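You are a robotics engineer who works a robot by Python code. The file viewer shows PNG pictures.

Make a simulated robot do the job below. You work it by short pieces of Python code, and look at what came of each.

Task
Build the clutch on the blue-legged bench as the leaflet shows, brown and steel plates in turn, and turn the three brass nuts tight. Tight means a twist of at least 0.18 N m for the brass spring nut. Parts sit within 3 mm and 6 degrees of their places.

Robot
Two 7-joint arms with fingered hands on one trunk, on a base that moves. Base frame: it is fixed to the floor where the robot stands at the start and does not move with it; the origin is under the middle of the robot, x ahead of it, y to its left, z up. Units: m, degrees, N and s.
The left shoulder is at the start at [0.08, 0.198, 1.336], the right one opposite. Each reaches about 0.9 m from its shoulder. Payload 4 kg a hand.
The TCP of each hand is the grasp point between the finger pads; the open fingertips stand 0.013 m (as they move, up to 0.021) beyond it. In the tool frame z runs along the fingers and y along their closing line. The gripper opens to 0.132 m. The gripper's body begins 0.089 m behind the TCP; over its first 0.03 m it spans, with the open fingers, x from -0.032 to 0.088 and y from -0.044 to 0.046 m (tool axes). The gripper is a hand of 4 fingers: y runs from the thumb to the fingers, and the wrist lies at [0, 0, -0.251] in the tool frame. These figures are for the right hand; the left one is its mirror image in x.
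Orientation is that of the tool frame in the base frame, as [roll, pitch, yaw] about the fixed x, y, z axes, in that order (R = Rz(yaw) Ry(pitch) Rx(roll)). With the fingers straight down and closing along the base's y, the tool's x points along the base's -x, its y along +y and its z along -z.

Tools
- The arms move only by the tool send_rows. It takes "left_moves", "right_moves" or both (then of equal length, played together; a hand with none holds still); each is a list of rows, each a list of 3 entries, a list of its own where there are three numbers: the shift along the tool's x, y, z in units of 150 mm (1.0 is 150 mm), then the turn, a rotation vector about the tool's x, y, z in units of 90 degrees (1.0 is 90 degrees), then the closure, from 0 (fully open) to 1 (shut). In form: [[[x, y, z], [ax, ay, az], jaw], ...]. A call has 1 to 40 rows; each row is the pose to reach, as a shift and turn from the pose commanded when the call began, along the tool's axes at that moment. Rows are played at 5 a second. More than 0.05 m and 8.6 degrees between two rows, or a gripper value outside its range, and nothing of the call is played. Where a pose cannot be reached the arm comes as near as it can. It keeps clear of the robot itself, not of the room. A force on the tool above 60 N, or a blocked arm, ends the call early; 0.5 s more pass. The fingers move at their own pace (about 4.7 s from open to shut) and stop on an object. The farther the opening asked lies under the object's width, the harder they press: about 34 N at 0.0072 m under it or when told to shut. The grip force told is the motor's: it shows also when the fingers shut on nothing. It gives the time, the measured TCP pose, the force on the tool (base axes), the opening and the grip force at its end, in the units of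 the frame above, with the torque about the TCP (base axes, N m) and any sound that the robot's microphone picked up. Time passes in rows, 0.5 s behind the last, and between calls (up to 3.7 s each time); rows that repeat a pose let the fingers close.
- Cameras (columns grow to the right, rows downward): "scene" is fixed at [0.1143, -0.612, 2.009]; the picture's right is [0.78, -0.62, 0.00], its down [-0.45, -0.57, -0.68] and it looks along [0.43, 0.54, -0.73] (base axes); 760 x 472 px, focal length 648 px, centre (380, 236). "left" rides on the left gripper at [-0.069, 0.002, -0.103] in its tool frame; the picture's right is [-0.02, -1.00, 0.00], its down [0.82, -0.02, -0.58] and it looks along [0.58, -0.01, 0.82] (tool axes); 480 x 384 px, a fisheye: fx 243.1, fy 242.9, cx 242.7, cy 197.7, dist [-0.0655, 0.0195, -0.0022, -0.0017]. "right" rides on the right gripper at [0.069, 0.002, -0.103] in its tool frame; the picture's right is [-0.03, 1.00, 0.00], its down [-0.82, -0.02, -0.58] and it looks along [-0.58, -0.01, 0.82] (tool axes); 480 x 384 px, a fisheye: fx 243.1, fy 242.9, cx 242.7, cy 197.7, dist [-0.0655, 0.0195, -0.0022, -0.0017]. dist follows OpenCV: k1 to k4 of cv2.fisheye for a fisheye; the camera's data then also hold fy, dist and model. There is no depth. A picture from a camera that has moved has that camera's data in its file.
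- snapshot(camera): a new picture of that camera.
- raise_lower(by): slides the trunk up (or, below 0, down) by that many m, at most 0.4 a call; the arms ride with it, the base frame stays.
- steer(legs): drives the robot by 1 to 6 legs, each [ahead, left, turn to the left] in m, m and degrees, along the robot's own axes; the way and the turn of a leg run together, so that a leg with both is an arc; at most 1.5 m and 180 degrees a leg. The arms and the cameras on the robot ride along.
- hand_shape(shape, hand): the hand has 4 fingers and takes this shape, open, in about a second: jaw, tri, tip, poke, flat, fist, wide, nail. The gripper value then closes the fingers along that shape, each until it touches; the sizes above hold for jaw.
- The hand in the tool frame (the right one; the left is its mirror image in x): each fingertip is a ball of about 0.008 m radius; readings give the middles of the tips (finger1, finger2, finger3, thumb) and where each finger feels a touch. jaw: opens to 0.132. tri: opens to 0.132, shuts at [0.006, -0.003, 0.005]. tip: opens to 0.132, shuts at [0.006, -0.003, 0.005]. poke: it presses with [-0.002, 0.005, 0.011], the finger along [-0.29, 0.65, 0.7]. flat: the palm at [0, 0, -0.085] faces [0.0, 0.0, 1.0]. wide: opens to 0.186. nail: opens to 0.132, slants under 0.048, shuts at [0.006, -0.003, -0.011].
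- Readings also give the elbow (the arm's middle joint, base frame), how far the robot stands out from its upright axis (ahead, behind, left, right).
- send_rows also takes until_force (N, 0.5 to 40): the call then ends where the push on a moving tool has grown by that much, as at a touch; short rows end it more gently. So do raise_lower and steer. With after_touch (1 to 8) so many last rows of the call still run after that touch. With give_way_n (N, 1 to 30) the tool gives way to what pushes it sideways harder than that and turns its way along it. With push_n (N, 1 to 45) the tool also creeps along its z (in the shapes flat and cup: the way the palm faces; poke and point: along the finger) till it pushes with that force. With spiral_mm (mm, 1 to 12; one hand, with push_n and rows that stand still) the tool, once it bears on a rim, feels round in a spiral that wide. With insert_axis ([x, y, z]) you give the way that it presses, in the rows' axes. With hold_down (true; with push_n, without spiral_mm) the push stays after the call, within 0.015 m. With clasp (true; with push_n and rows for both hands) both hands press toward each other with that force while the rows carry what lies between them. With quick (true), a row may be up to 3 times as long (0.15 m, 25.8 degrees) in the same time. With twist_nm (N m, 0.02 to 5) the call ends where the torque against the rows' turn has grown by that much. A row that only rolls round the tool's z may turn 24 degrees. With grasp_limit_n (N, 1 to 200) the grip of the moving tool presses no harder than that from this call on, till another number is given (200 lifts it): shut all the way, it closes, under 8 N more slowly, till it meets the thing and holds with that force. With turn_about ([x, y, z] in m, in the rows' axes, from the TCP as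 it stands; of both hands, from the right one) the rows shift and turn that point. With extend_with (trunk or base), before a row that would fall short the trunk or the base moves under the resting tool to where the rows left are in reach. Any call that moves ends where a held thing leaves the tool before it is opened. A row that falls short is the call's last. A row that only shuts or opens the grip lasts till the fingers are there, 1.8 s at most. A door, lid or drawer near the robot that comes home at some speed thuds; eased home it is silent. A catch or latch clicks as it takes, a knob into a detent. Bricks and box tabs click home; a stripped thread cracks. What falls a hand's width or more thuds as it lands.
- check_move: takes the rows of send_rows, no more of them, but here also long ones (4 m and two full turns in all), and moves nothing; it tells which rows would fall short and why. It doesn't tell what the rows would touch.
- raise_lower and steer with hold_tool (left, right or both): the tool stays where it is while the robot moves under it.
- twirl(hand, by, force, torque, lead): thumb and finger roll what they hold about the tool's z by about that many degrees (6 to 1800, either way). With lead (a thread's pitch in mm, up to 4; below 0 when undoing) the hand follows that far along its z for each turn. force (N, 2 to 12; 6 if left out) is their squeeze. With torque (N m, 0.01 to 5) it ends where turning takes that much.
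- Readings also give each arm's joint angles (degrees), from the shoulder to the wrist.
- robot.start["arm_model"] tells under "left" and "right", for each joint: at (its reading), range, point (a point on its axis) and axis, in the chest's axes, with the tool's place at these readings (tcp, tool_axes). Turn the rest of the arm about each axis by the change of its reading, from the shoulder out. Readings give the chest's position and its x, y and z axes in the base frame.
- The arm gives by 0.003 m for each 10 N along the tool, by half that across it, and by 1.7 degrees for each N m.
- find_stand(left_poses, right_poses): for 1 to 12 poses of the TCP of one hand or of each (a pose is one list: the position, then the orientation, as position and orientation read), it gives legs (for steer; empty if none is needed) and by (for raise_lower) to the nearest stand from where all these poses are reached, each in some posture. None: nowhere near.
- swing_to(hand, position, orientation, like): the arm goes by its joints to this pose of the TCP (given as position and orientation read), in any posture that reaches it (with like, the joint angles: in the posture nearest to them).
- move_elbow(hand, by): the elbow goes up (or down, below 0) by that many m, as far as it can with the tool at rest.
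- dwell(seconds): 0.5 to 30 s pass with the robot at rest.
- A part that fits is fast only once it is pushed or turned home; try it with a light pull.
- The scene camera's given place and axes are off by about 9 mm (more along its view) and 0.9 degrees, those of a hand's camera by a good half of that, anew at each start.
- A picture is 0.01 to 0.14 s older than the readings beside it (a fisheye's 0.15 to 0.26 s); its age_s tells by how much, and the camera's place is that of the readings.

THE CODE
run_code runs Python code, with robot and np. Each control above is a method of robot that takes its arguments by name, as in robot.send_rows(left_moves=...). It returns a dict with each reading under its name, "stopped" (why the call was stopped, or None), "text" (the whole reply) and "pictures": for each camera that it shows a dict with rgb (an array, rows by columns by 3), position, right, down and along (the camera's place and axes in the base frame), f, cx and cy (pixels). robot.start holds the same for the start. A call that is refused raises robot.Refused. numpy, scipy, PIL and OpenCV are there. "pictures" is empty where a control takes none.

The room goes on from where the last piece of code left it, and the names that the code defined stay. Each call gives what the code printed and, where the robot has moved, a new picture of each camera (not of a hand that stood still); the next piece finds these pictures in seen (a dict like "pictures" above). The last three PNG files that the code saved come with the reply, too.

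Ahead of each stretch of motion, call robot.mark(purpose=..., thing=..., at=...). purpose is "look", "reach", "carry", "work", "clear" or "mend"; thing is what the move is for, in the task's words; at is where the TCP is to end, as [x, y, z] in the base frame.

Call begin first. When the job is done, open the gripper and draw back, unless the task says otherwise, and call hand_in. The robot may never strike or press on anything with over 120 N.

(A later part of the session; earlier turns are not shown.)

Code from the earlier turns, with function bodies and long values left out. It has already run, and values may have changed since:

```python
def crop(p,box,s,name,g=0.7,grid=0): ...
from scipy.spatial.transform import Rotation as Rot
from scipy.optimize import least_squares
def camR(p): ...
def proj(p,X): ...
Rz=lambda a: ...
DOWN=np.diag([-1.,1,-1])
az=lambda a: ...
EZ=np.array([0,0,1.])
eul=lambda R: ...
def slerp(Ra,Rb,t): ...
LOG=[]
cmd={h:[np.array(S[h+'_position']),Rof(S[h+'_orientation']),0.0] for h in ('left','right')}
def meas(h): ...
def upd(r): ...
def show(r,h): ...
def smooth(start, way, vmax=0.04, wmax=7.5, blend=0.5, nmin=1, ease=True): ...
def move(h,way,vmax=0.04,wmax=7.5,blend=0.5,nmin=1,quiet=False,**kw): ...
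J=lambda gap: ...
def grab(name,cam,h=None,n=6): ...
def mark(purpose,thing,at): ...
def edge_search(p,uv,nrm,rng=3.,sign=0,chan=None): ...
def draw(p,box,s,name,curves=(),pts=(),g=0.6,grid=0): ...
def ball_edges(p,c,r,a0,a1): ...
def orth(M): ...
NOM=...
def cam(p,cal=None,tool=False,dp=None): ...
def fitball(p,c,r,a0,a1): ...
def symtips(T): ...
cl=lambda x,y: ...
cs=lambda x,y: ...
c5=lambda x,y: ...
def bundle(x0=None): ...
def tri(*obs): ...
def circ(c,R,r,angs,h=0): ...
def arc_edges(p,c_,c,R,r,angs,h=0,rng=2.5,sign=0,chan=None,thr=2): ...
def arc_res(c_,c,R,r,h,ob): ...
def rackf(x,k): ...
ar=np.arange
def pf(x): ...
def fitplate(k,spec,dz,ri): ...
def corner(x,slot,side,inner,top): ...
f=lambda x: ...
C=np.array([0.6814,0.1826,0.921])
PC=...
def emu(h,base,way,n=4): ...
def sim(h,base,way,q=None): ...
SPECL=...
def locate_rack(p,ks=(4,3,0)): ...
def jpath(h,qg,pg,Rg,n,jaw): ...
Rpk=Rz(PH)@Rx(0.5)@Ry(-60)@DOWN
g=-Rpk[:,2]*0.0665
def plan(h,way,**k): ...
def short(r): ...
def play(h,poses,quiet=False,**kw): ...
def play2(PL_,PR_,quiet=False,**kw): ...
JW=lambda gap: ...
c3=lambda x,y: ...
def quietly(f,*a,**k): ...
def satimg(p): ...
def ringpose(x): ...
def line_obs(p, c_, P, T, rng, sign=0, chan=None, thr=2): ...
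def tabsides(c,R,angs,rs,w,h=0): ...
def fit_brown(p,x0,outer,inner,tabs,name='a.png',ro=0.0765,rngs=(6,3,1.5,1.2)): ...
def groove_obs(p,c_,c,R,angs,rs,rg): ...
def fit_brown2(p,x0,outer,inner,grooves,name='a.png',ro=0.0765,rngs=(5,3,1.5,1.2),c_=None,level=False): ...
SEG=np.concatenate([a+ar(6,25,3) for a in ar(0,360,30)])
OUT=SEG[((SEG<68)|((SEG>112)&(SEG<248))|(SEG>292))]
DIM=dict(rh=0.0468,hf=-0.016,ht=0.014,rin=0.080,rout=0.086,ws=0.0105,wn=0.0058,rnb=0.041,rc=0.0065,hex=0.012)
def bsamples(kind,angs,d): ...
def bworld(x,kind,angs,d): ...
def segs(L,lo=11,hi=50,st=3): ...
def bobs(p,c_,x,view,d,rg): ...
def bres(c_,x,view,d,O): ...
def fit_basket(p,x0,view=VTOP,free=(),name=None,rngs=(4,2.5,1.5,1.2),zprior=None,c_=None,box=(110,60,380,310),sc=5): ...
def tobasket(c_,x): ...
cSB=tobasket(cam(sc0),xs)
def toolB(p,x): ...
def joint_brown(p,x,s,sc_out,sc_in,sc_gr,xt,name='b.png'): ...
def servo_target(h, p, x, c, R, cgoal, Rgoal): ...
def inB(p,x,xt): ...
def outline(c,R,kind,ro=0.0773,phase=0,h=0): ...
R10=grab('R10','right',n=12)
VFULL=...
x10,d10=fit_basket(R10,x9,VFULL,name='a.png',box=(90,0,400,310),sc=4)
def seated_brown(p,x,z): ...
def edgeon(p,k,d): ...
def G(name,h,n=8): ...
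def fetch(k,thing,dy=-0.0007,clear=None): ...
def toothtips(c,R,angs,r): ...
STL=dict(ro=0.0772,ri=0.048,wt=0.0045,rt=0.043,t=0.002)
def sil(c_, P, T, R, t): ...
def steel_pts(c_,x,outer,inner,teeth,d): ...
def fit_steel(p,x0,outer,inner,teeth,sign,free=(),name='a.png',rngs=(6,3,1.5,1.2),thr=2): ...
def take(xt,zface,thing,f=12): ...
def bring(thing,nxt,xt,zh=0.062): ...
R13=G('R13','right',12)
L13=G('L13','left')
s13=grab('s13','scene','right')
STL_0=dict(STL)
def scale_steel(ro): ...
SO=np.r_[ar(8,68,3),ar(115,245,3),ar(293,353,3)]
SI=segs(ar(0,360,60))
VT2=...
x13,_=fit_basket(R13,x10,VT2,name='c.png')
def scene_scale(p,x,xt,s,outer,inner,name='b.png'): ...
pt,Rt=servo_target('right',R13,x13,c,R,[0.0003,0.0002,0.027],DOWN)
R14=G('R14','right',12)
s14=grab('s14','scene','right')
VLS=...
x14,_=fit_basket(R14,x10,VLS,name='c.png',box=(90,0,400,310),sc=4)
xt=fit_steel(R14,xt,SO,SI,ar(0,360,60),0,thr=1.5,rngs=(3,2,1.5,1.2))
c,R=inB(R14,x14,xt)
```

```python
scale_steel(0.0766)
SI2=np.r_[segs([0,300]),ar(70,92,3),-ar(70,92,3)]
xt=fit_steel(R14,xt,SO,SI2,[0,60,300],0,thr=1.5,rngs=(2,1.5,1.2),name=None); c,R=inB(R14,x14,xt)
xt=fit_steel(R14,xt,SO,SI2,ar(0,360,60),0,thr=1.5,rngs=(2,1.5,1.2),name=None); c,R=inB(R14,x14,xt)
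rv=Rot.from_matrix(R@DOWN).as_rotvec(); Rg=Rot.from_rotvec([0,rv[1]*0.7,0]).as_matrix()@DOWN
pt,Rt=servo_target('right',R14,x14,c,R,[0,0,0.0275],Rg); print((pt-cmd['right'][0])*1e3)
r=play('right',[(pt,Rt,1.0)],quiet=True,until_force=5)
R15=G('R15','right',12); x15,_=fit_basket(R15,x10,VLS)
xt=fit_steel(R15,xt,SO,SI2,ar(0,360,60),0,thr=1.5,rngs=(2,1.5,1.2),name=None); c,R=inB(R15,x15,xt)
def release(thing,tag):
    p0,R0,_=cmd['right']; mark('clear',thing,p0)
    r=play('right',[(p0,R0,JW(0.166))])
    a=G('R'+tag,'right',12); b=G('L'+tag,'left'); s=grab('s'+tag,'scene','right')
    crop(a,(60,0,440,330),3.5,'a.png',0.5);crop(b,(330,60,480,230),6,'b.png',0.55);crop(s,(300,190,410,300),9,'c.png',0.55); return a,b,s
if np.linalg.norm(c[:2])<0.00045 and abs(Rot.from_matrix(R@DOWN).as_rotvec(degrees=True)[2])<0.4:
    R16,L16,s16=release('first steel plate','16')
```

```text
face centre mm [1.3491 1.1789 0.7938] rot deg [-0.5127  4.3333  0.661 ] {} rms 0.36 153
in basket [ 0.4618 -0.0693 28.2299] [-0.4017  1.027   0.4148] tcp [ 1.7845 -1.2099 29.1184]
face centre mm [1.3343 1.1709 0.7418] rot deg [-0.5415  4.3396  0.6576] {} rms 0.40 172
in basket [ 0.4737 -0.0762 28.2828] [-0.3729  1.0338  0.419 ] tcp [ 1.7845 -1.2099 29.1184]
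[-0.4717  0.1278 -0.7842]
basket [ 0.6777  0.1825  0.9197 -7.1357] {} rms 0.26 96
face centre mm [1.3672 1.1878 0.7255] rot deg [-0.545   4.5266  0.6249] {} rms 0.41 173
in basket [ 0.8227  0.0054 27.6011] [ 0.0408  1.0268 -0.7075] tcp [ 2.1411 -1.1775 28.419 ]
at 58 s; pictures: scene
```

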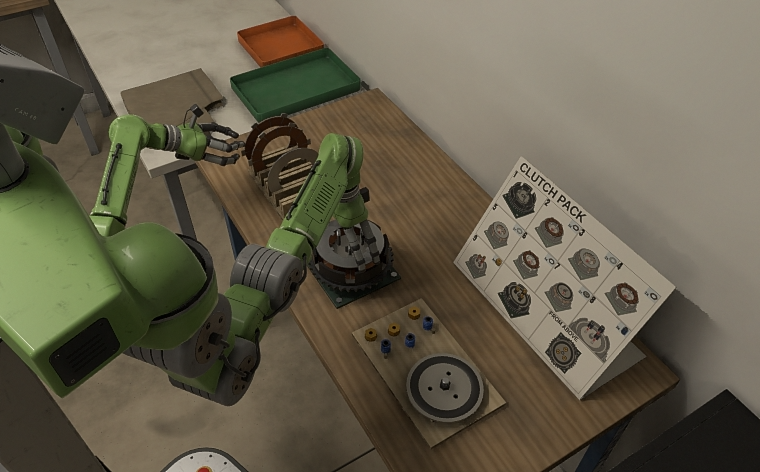

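```python
_bs=bsamples
def bsamples(kind,angs,d):
    if kind!='wend': return _bs(kind,angs,d)
    P=[];D=[];T=[]
    for a,s in angs:
        e=az(a);t=az(a+90)
        for r in (0.0815,0.0823,0.083,0.0837): P+=[e*r+t*s*d['we']+EZ*d['ht']];D+=[e];T+=[t*s]
    return np.array(P),np.array(D),np.array(T)
DIM['we']=0.0125
def fit_basket6(p,view,free=(),name=None,rngs=(3,2,1.5,1.2),tprior=0.002):
    # basket fixed at BX; the tool pose is corrected
    y=np.r_[np.zeros(6),[DIM[k] for k in free]]; mk=lambda y:{**DIM,**dict(zip(free,y[6:]))}
    for rg in rngs:
        O=bobs(p,cam(p,dp=y[:6]),BX,view,mk(y),rg)
        s=least_squares(lambda y:np.r_[bres(cam(p,dp=y[:6]),BX,view,mk(y),O),y[3:5]/tprior*0.4],y,loss='soft_l1',f_scale=0.3,x_scale=0.001); y=s.x
    q=dict(p); q['tp']=p['tp']+y[:3]; q['tR']=Rot.from_rotvec(y[3:6]).as_matrix()@p['tR']
    print('tool corr',y[:3]*1e3,np.degrees(y[3:6]),dict(zip(free,np.round(y[6:]*1e3,2))),'rms %.2f'%np.std(s.fun),len(s.fun),'| vs cmd',(q['tp']-p['cmd'][0])*1e3,Rot.from_matrix(q['tR']@p['cmd'][1].T).as_rotvec(degrees=True))
    if name: draw(p,(90,0,400,310),4,name,pts=[np.concatenate([e[k] for k,e,n in O]),np.concatenate([proj(cam(q),bworld(BX,kind,an,mk(y))[0]) for kind,an,sg in view])],g=0.45)
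    return q
BX=np.array([0.6793,0.182,0.9208,-7.53])
WE=[('wend',[(120,1),(240,-1)],-1),('tout',[160,161,-160,-161,168,-168,169,-169],1)]
q10=fit_basket6(R10,VFULL+WE,('we',))
VLS=[('hub',np.r_[segs([-60,0]),ar(74,96,3),-ar(74,96,3)],-1),('cen',ar(0,360,20),-1),('hex',ar(30,360,60),1),('tout',np.r_[ar(129,138,2),-ar(129,138,2)],1),('tin',np.r_[ar(150,170,3),-ar(150,170,3)],1),('ns',[120,-120],1),('nb',[120,-120],-1)]+WE
for p in (R14,R15):
    q=fit_basket6(p,VLS,('we',),'a.png')
    xt=fit_steel(p,xt,SO,SI2,ar(0,360,60),0,thr=1.5,rngs=(2,1.5,1.2),name=None); c,R=inB(q,BX,xt)
```

```text
tool corr [-0.2    -0.1146 -0.0981] [ 0.0623 -0.0513  0.0021] {'we': np.float64(11.53)} rms 0.21 267 | vs cmd [-0.8053  0.9279  1.0241] [-0.1706  0.0291 -0.1304]
tool corr [0.0131 0.0181 1.1291] [ 0.0651 -0.1331 -0.0896] {'we': np.float64(11.64)} rms 0.29 130 | vs cmd [-0.205   0.864   1.0091] [-0.1837  0.0594 -0.0832]
face centre mm [1.3366 1.1769 0.7447] rot deg [-0.5255  4.3431  0.6478] {} rms 0.40 172
in basket [ 0.2856 -0.1412 28.3891] [-0.3067  0.9136  0.348 ] tcp [ 1.5951 -1.2839 29.2291]
tool corr [ 1.5268 -0.4711  1.2091] [-0.0337  0.0066  0.7392] {'we': np.float64(11.8)} rms 0.26 131 | vs cmd [0.7804 0.8468 1.0733] [-0.2361  0.3092  0.3915]
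face centre mm [1.3671 1.1837 0.7262] rot deg [-0.5549  4.5238  0.627 ] {} rms 0.41 173
in basket [ 0.7485  0.0452 27.6899] [0.0063 1.0265 0.4238] tcp [ 2.0898 -1.1068 28.5091]
at 58 s; pictures: a.png
```

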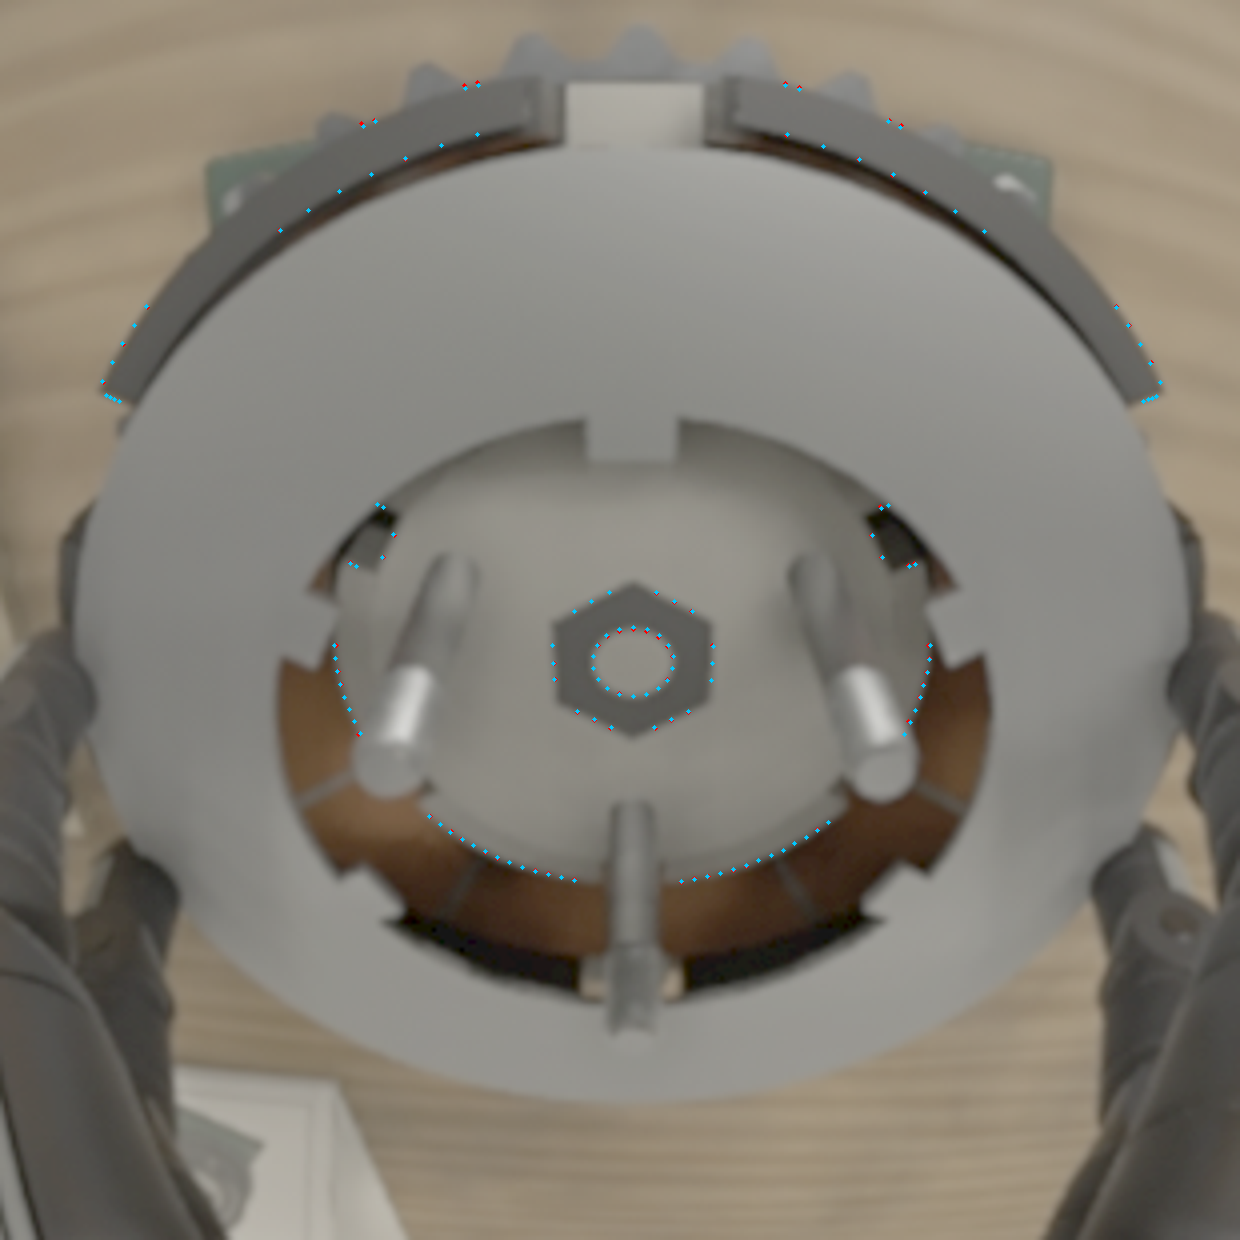

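```python
DIM['we']=0.0116
print(LOG[-1])
R15=G('R15','right',12); print(R15['age_s'])
q=fit_basket6(R15,VLS)
xt=fit_steel(R15,xt,SO,SI2,ar(0,360,60),0,thr=1.5,rngs=(2,1.5,1.2),name=None); c,R=inB(q,BX,xt)
print(eul(camR(R15)@NOM['right'][1].T))
```

```text
time_s: 57.7
left_position: [0.6121, 0.5592, 1.0095]
left_orientation: [179.2, 60.0, 172.1]
left_ft_force: [0.1, -0.3, -0.2]
left_ft_torque: [-0.01, 0.03, -0.01]
left_finger_gap: 0.0212
left_gripper_force: 0.0
left_shape: jaw
left_fingertips: [[-0.0178, 0.0177, 0.0043], [0.0176, 0.0179, 0.0048], [0.0175, -0.0182, 0.0046], [-0.0183, -0.0185, 0.0054]]
left_joint angles: [34.3, -15.9, 54.0, 73.6, 71.8, -86.2, 63.3]
left_elbow: [0.1875, 0.3691, 1.0587]
right_position: [0.6797, 0.1811, 0.9481]
right_orientation: [-179.5, 3.5, 172.8]
right_ft_force: [-1.2, -0.4, -0.2]
right_ft_torque: [0.03, -0.01, 0.0]
right_finger_gap: 0.1426
right_gripper_force: 12.3
right_shape: wide
right_fingertips: [[0.018, 0.0791, 0.0015], [-0.0181, 0.0787, 0.002], [-0.0178, -0.0776, 0.003], [0.0191, -0.0789, 0.0022]]
right_touch: [[0.0169, 0.075, -0.0028], [-0.0171, 0.0744, 0.001], [-0.0176, -0.0719, 0.0016], [0.0169, -0.0727, 0.0]]
right_joint angles: [-18.1, 15.1, 66.4, 19.7, 39.6, -122.0, -11.2]
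right_elbow: [0.3949, 0.0299, 1.1783]
right joints allow a turn about the tool's z of: [180.0, -170.0]
trunk travel left (down, up): [-0.738, 0.102]
robot x, y, heading: [0.0916, 0.0947, 11.8]
stands out: [0.647, 0.275, 0.473, 0.282]
chest position: [0.096, 0.0999, 1.3296]
chest axes: [[0.9785, 0.2064, -0.0025], [-0.2064, 0.9785, -0.0009], [0.0023, 0.0014, 1.0]]
0.199
tool corr [ 1.5978 -0.4708  1.2646] [-0.0314  0.1298  0.734 ] {} rms 0.26 131 | vs cmd [0.8514 0.8471 1.1288] [-0.2341  0.4324  0.3866]
face centre mm [1.3728 1.1905 0.7306] rot deg [-0.5333  4.4997  0.6307] {} rms 0.40 173
in basket [ 0.8117  0.0613 27.7431] [-0.0291  1.1245  0.4142] tcp [ 2.1602 -1.0972 28.5646]
[-179.618     3.5402  172.8112]
at 58 s; pictures: none, as the robot has not moved
```

```python
pt,Rt=servo_target('right',q,BX,c,R,[0.0001,0,c[2]],Rz(-0.3)@R); print((pt-cmd['right'][0])*1e3)
r=play('right',[(pt,Rt,1.0)],quiet=True)
R15=G('R15','right',12); q=fit_basket6(R15,VLS)
xt=fit_steel(R15,xt,SO,SI2,ar(0,360,60),0,thr=1.5,rngs=(2,1.5,1.2),name=None); c,R=inB(q,BX,xt)
def margin(c,R,r): return np.linalg.norm(c[:2])+r*abs(Rot.from_matrix(R@DOWN).as_rotvec()[2])
print(margin(c,R,0.045))
if margin(c,R,0.045)<0.00065:
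    R16,L16,s16=release('first steel plate','16')
```

```text
[-0.7203  0.0311 -0.0053]
tool corr [ 1.5999 -0.3615 -0.3397] [ 0.1127 -0.0338  0.1771] {} rms 0.26 129 | vs cmd [0.4738 1.0254 0.3298] [-0.0897  0.2693  0.1298]
face centre mm [1.3653 1.1366 0.7779] rot deg [-0.5351  4.6752  0.8156] {} rms 0.41 172
in basket [-0.28    0.0864 26.8925] [ 0.1387  1.1573 -0.3266] tcp [ 1.0443 -1.0335 27.7603]
0.0005494544863494906
time_s: 59.5
right_position: [0.6793, 0.181, 0.9492]
right_orientation: [-179.5, 3.5, 172.8]
right_ft_force: [0.4, 1.1, 0.8]
right_mean force: [-0.15, -0.03, -0.36]
right_ft_torque: [0.01, 0.02, -0.01]
right_finger_gap: 0.1656
right_gripper_force: 0.1
right_fingertips: [[0.0181, 0.0896, -0.0062], [-0.0173, 0.0908, -0.0065], [-0.0184, -0.0906, -0.0044], [0.0181, -0.091, -0.0064]]
right_joint angles: [-18.2, 15.0, 66.6, 19.7, 39.7, -122.2, -11.1]
right joints allow a turn about the tool's z of: [180.0, -170.0]
chest position: [0.0958, 0.0999, 1.3296]
stopped None err mm [-0.4261  1.1868  0.9695] deg [-0.2019  0.3033 -0.0476]
at 59 s; pictures: scene, right, a.png, b.png, c.png
```

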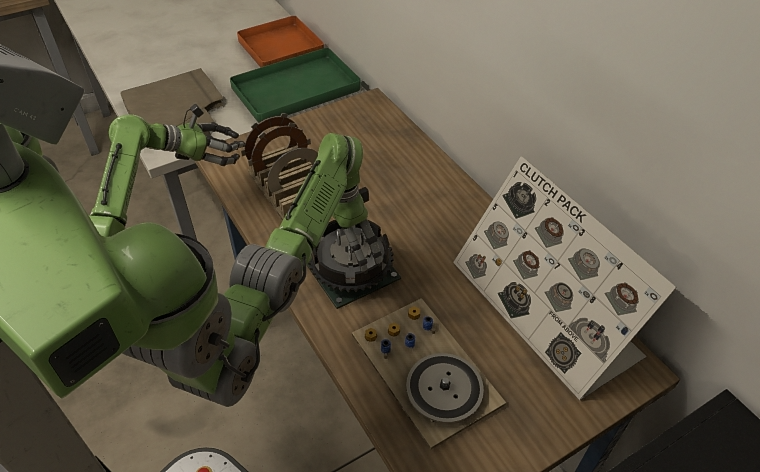

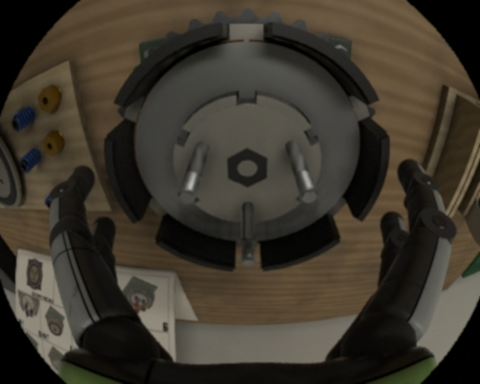

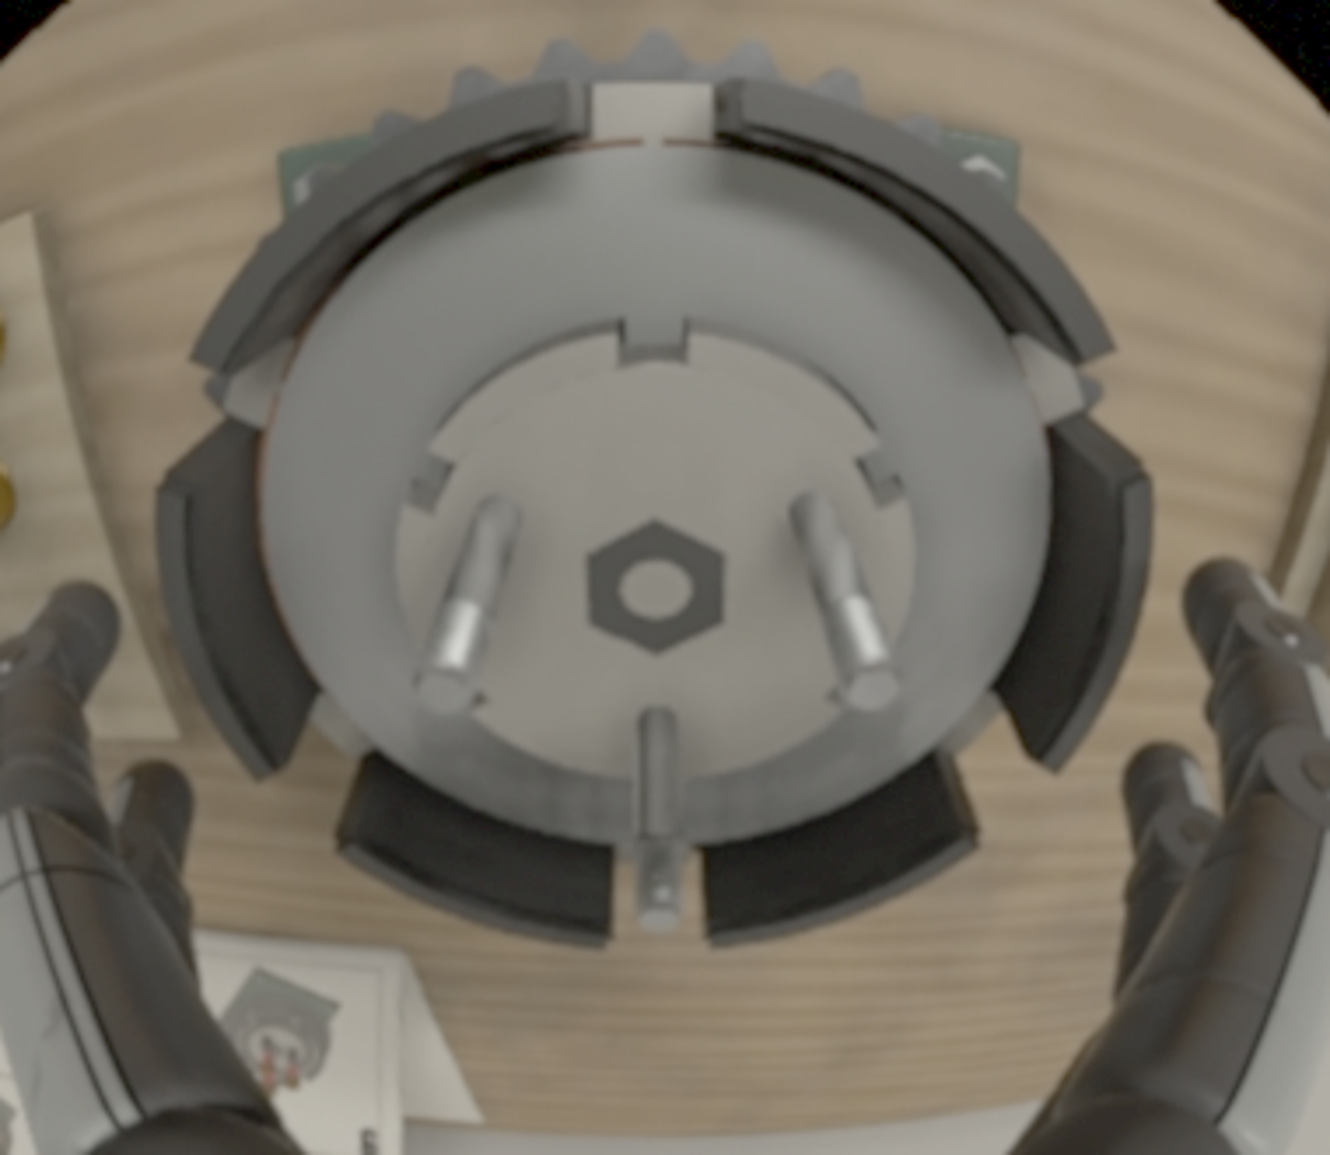

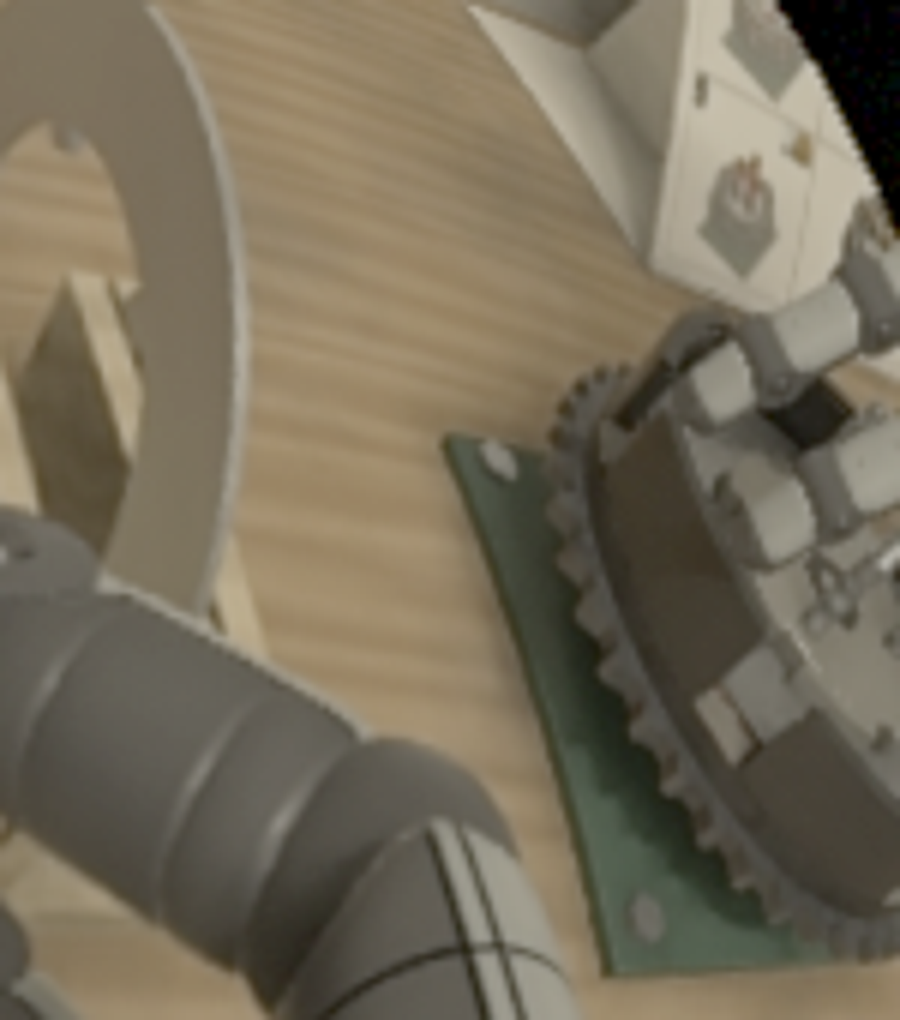

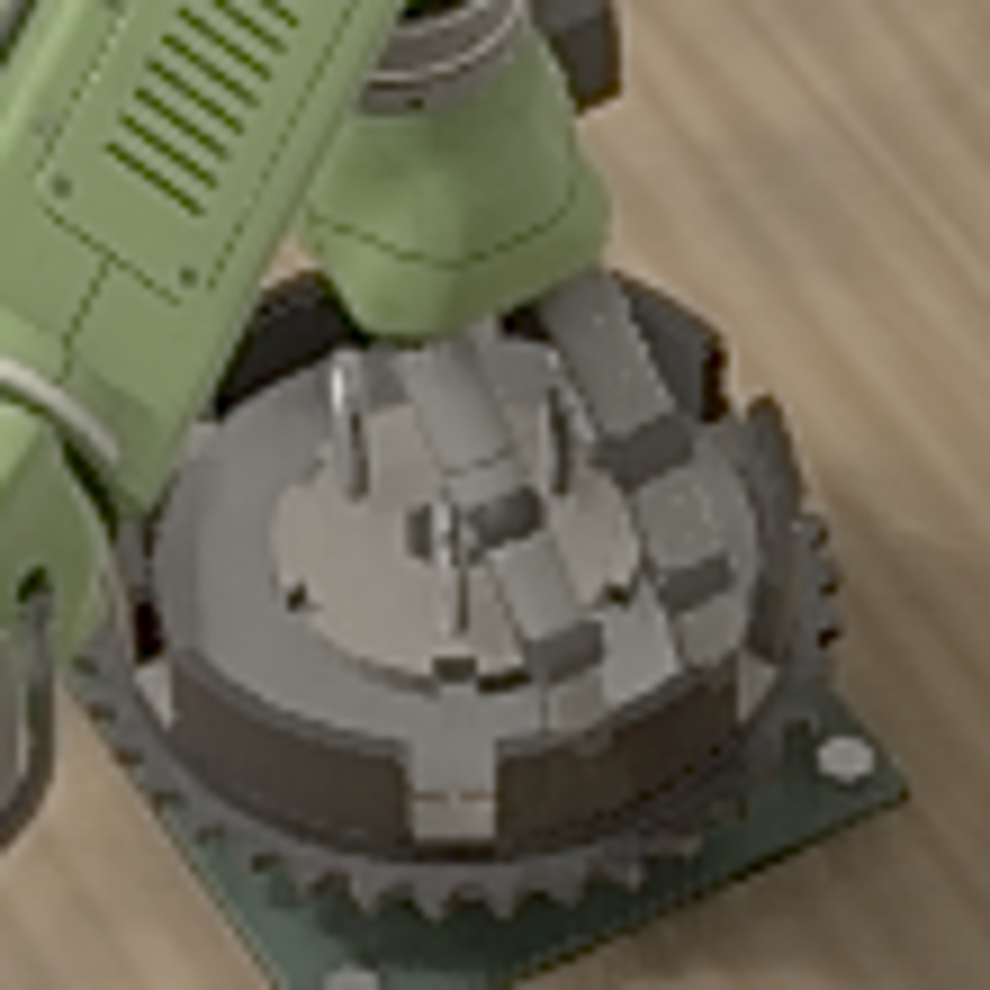

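```python
VW=[('cen',ar(0,360,20),-1),('hex',ar(30,360,60),1),('tout',np.r_[ar(129,138,2),-ar(129,138,2),segs([-120,-60,0,60])],1),('tin',segs([-120,-60,0,60]),1),('slot',[0],-1)]+WE
def seated_steel(p,z):
    q=fit_basket6(p,VW); tp,tR=toolB(q,BX); c0=tR.T@(np.array([0,0,z])-tp); rv=Rot.from_matrix(tR.T@DOWN).as_rotvec()
    xt=fit_steel(p,np.r_[c0,rv],segs(ar(0,360,60)),segs([0,300]),[0],-1,thr=1.5,rngs=(3,2,1.5),name=None); return inB(q,BX,xt)
_=seated_steel(R16,-0.0095)
SPECL[1]=SPECL[0]
d=locate_rack(L16,(4,1)); print('true-cmd',(L16['tp']+d[:3]-cmd['left'][0])*1e3)
r=fetch(3,'second brown plate')
R17=G('R17','right'); L17=G('L17','left')
def fit_brown_ho(p,z,outer,tabs):
    return fit_brown(p,[0.001,-0.002,z,0,0,0.015],outer,np.r_[ar(-40,60,3)],tabs,ro=0.0779)
BO1=np.r_[ar(70,112,3),ar(130,172,3),ar(190,232,3),ar(325,352,3)]
xt=fit_brown_ho(R17,0.025,BO1,[0,120,180])
```

```text
tool corr [0.1889 0.2738 0.079 ] [ 0.1997 -0.113   0.2329] {} rms 0.25 174 | vs cmd [-0.2371  1.4606  1.0485] [-0.0028  0.1899  0.1856]
face centre mm [ 1.2987  1.326  38.1294] rot deg [-0.0655  3.9374  0.2273] {} rms 0.17 113
in basket [ 1.3616  0.4499 -9.6631] [-0.2238  0.3484  0.3056] tcp [ 0.2825 -0.6952 28.479 ]
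offset mm [0.606  0.4051 1.6275] deg [-0.0045  0.0011 -0.0368] 0.23761843967698326
true-cmd [-0.5603  1.245   0.3301]
left err mm [-0.7448  1.4144 -0.2487] deg [-0.1353  0.1162 -0.0437]
right err mm [ 1.3029 -0.4197  0.7   ] deg [-0.1853  0.1252 -0.4498]
left grip 25.3 [[-0.0184, 0.003, 0.0041], [0.0179, 0.002, 0.0051], [0.0183, -0.0022, 0.0054], [-0.0178, -0.0015, 0.0045]] [0.1, -0.6, 0.3]
time_s: 67.1
left_position: [0.6513, 0.3774, 1.1465]
left_orientation: [179.2, 59.9, 172.1]
left_ft_force: [0.3, -0.2, -0.9]
left_ft_torque: [0.0, 0.05, -0.03]
left_finger_gap: 0.0
left_gripper_force: 24.5
left_fingertips: [[-0.0174, 0.0072, 0.0057], [0.0182, 0.0065, 0.0047], [0.0179, -0.0066, 0.005], [-0.0182, -0.0065, 0.0038]]
left_touch: [[-0.0176, 0.0025, 0.0049], [0.0183, 0.0025, 0.0055], [0.0179, -0.0017, 0.0054], [-0.0179, -0.0016, 0.004]]
left_joint angles: [5.5, -26.1, 72.9, 87.7, 49.1, -92.9, 99.8]
left joints allow a turn about the tool's z of: [280.0, -80.0]
chest position: [0.0958, 0.0996, 1.3253]
stopped None err mm [ 3.5148  0.0001 -1.7487] deg [-0.0857  0.1092  0.0429]
face centre mm [ 0.515  -2.7665 25.0379] rot deg [ 1.0557 -0.2531  0.2453] ri,w [50.434   8.9002] rms 0.13921386497578678
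at 67 s; pictures: scene, right, left, a.png
```

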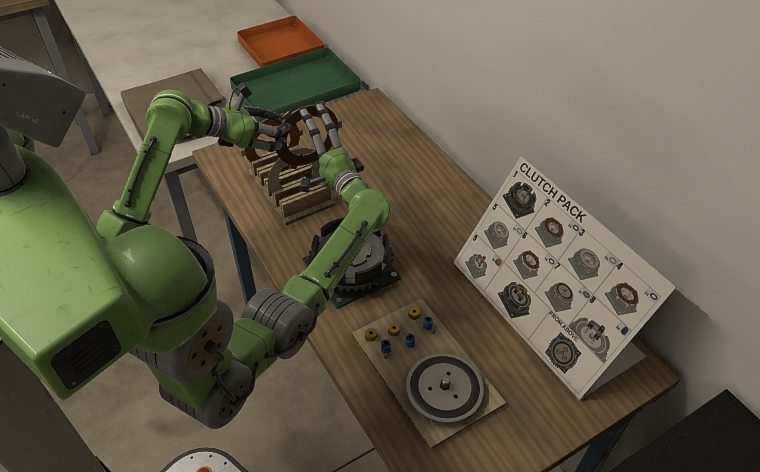

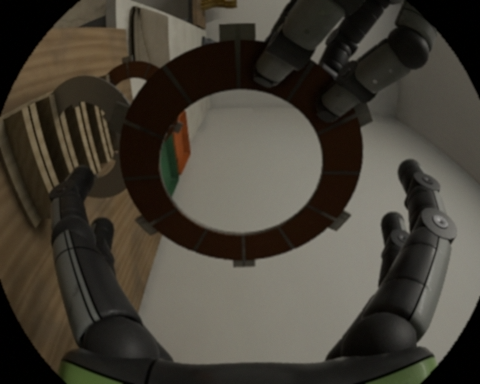

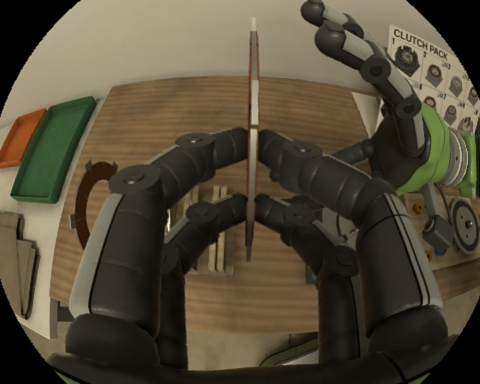

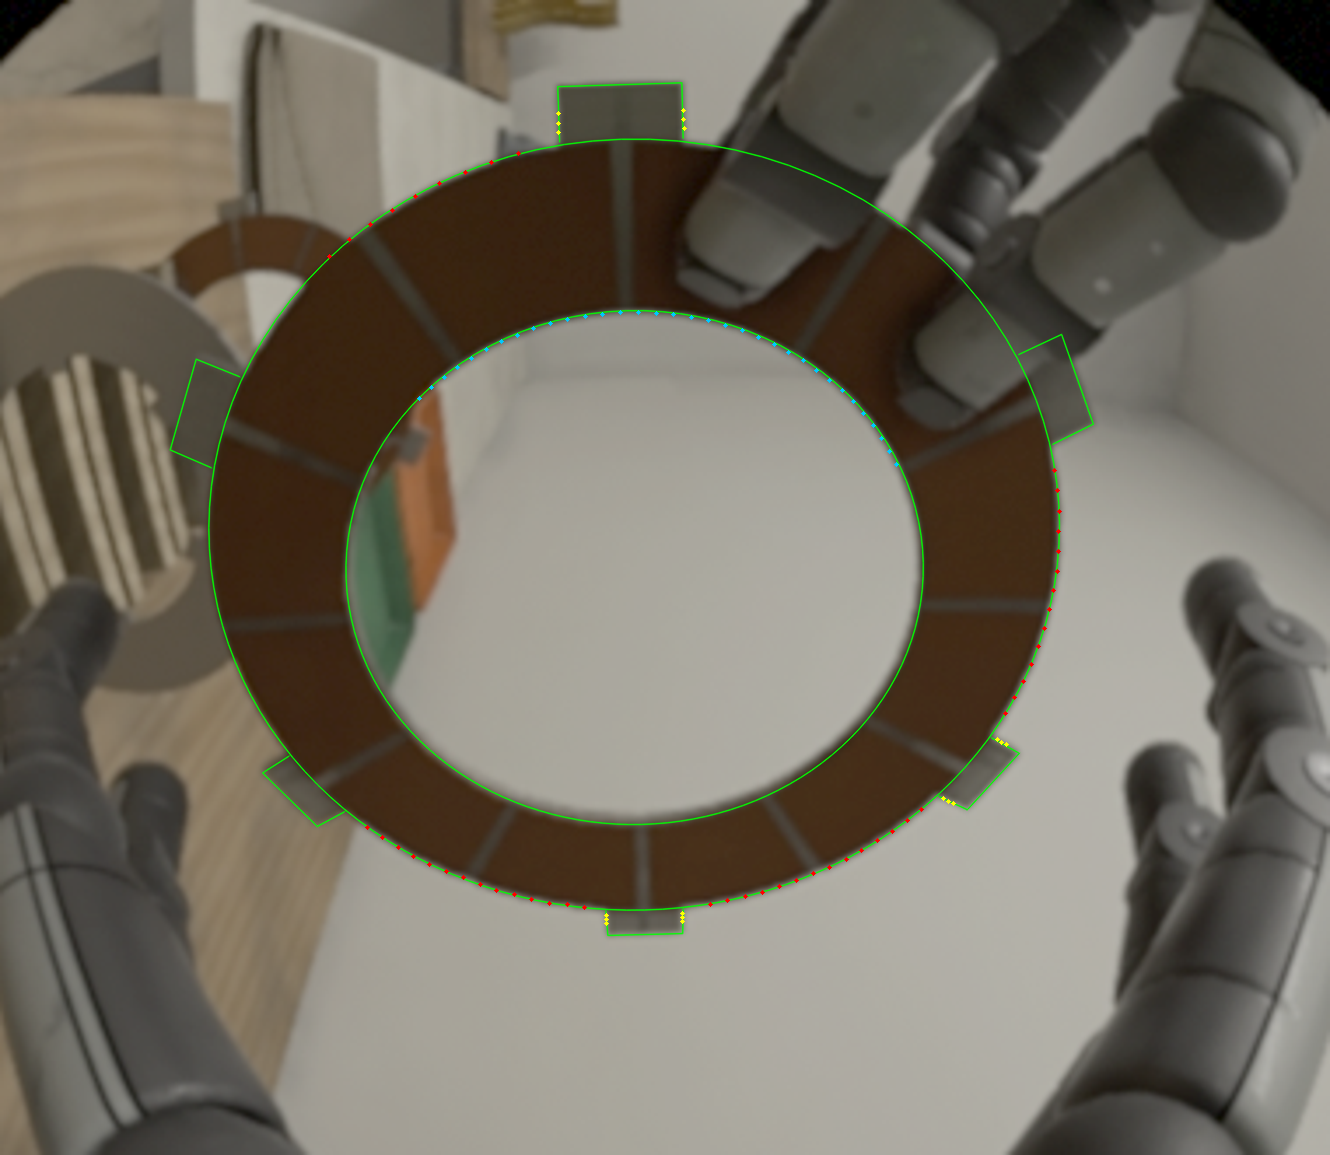

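```python
def brown_over(xt,thing,nxt,tag):
    r=take(xt,-0.0025,thing,10)
    assert len(r.get('right_touch',[]))==4 and max(t[2] for t in r['right_touch'])<0.002
    p=G('Rh'+tag,'right'); xt=fit_brown_ho(p,-0.001,np.r_[ar(130,172,3),ar(190,232,3),ar(325,352,3),ar(68,72,3),ar(86,94,3)],[120,180,240])
    r=bring(thing,nxt,xt,0.066)
    p=G('Ro'+tag,'right',12)
    xt=fit_brown2(p,xt[:6],OUT,SEG,ar(0,360,30),ro=0.0773,name='b.png')
    q=fit_basket6(p,VT3,name='a.png',rngs=(4,3,2,1.2)); c,R=inB(q,BX,xt); return q,xt,c,R
VT3=[('cen',ar(0,360,20),-1),('hex',ar(30,360,60),1),('tin',segs([-60,0]),1),('tout',np.r_[ar(11,40,3),-ar(11,40,3)],1),('slot',[0],-1),('hub',np.r_[segs([-60,0]),ar(74,110,3),-ar(74,110,3)],0)]
q,xt,c,R=brown_over(xt,'second brown plate',1,'b2')
```

```text
time_s: 70.0
right_position: [0.7041, 0.3737, 1.113]
right_orientation: [91.0, -0.4, 172.4]
right_ft_force: [-0.2, -1.0, 0.2]
right_mean force: [-0.15, -0.33, -0.06]
right_ft_torque: [0.07, -0.03, -0.02]
right_finger_gap: 0.1486
right_gripper_force: 9.9
right_fingertips: [[0.0188, 0.0802, 0.0013], [-0.0182, 0.0814, 0.0018], [-0.0188, -0.0828, 0.0012], [0.0191, -0.0809, 0.0007]]
right_touch: [[0.0166, 0.0746, -0.0049], [-0.0184, 0.0751, -0.0043], [-0.0182, -0.075, -0.0032], [0.0179, -0.075, -0.0046]]
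right_joint angles: [-11.8, 9.4, 54.1, 33.5, 103.9, -69.5, -61.9]
right joints allow a turn about the tool's z of: [240.0, -120.0]
chest position: [0.0957, 0.0996, 1.3253]
stopped None err mm [-0.9678  0.7439  1.1138] deg [ 0.0759  0.1484 -0.0927]
[-0.5, 0.4, -0.2] [0.03, 0.06, 0.04]
face centre mm [-0.9348  0.2143 -2.124 ] rot deg [ 0.0681  0.7378 -0.0629] ri,w [50.329   8.7757] rms 0.21085255782439255
[[0.0173, 0.0743, -0.0042], [-0.0185, 0.0745, -0.004], [-0.0163, -0.0752, -0.0025], [0.0179, -0.0755, -0.0032]] [[0.0188, 0.0802, 0.0013], [-0.0182, 0.0814, 0.0018], [-0.018, -0.0812, 0.0013], [0.0191, -0.0809, 0.0007]] 10.2
left err mm [ 1.6337  1.1399 -2.4975] deg [-0.05    0.0032  0.2294]
right err mm [0.5274 0.6897 3.9361] deg [ 0.2484  0.1053 -0.2839]
time_s: 76.3
left_position: [0.6031, 0.47, 1.0013]
left_orientation: [179.1, 60.0, 172.2]
left_ft_force: [0.3, 0.2, 0.9]
left_ft_torque: [0.03, -0.04, -0.01]
left_finger_gap: 0.0197
left_gripper_force: 0.0
left_shape: jaw
left_fingertips: [[-0.0178, 0.0188, 0.0046], [0.0186, 0.0176, 0.0048], [0.0184, -0.0175, 0.0048], [-0.0183, -0.0178, 0.006]]
left_joint angles: [24.3, -30.7, 56.4, 86.8, 62.5, -78.9, 68.4]
right_position: [0.6799, 0.1811, 0.9863]
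right_orientation: [179.7, 0.6, 172.1]
right_ft_force: [-0.9, -0.4, -0.8]
right_ft_torque: [0.01, -0.03, -0.02]
right_finger_gap: 0.146
right_gripper_force: 9.8
right_shape: wide
right_fingertips: [[0.0188, 0.0802, 0.0013], [-0.0178, 0.0814, 0.0009], [-0.018, -0.0812, 0.0013], [0.0183, -0.0803, 0.0013]]
right_touch: [[0.0186, 0.0748, -0.004], [-0.0175, 0.0752, -0.0031], [-0.0166, -0.0746, -0.0026], [0.0181, -0.0739, -0.0037]]
right_joint angles: [-17.2, 20.0, 70.6, 12.0, 45.3, -127.6, -7.7]
chest position: [0.0954, 0.0997, 1.3253]
face centre mm [-0.8767  0.8192 -2.2336] rot deg [-0.2003  1.2408 -0.1945] ri [50.693] rms 0.2554925337306492
tool corr [-0.2557  2.7422 -1.5794] [0.0971 0.0512 0.173 ] {} rms 0.21 137 | vs cmd [0.2717 3.432  2.3567] [ 0.3452  0.1571 -0.1109]
in basket [ 0.9584  2.6725 66.1677] [0.5918 0.7027 0.0036] tcp [ 0.0999  1.8715 63.9206]
at 76 s; pictures: scene, right, left, b.png, a.png
```

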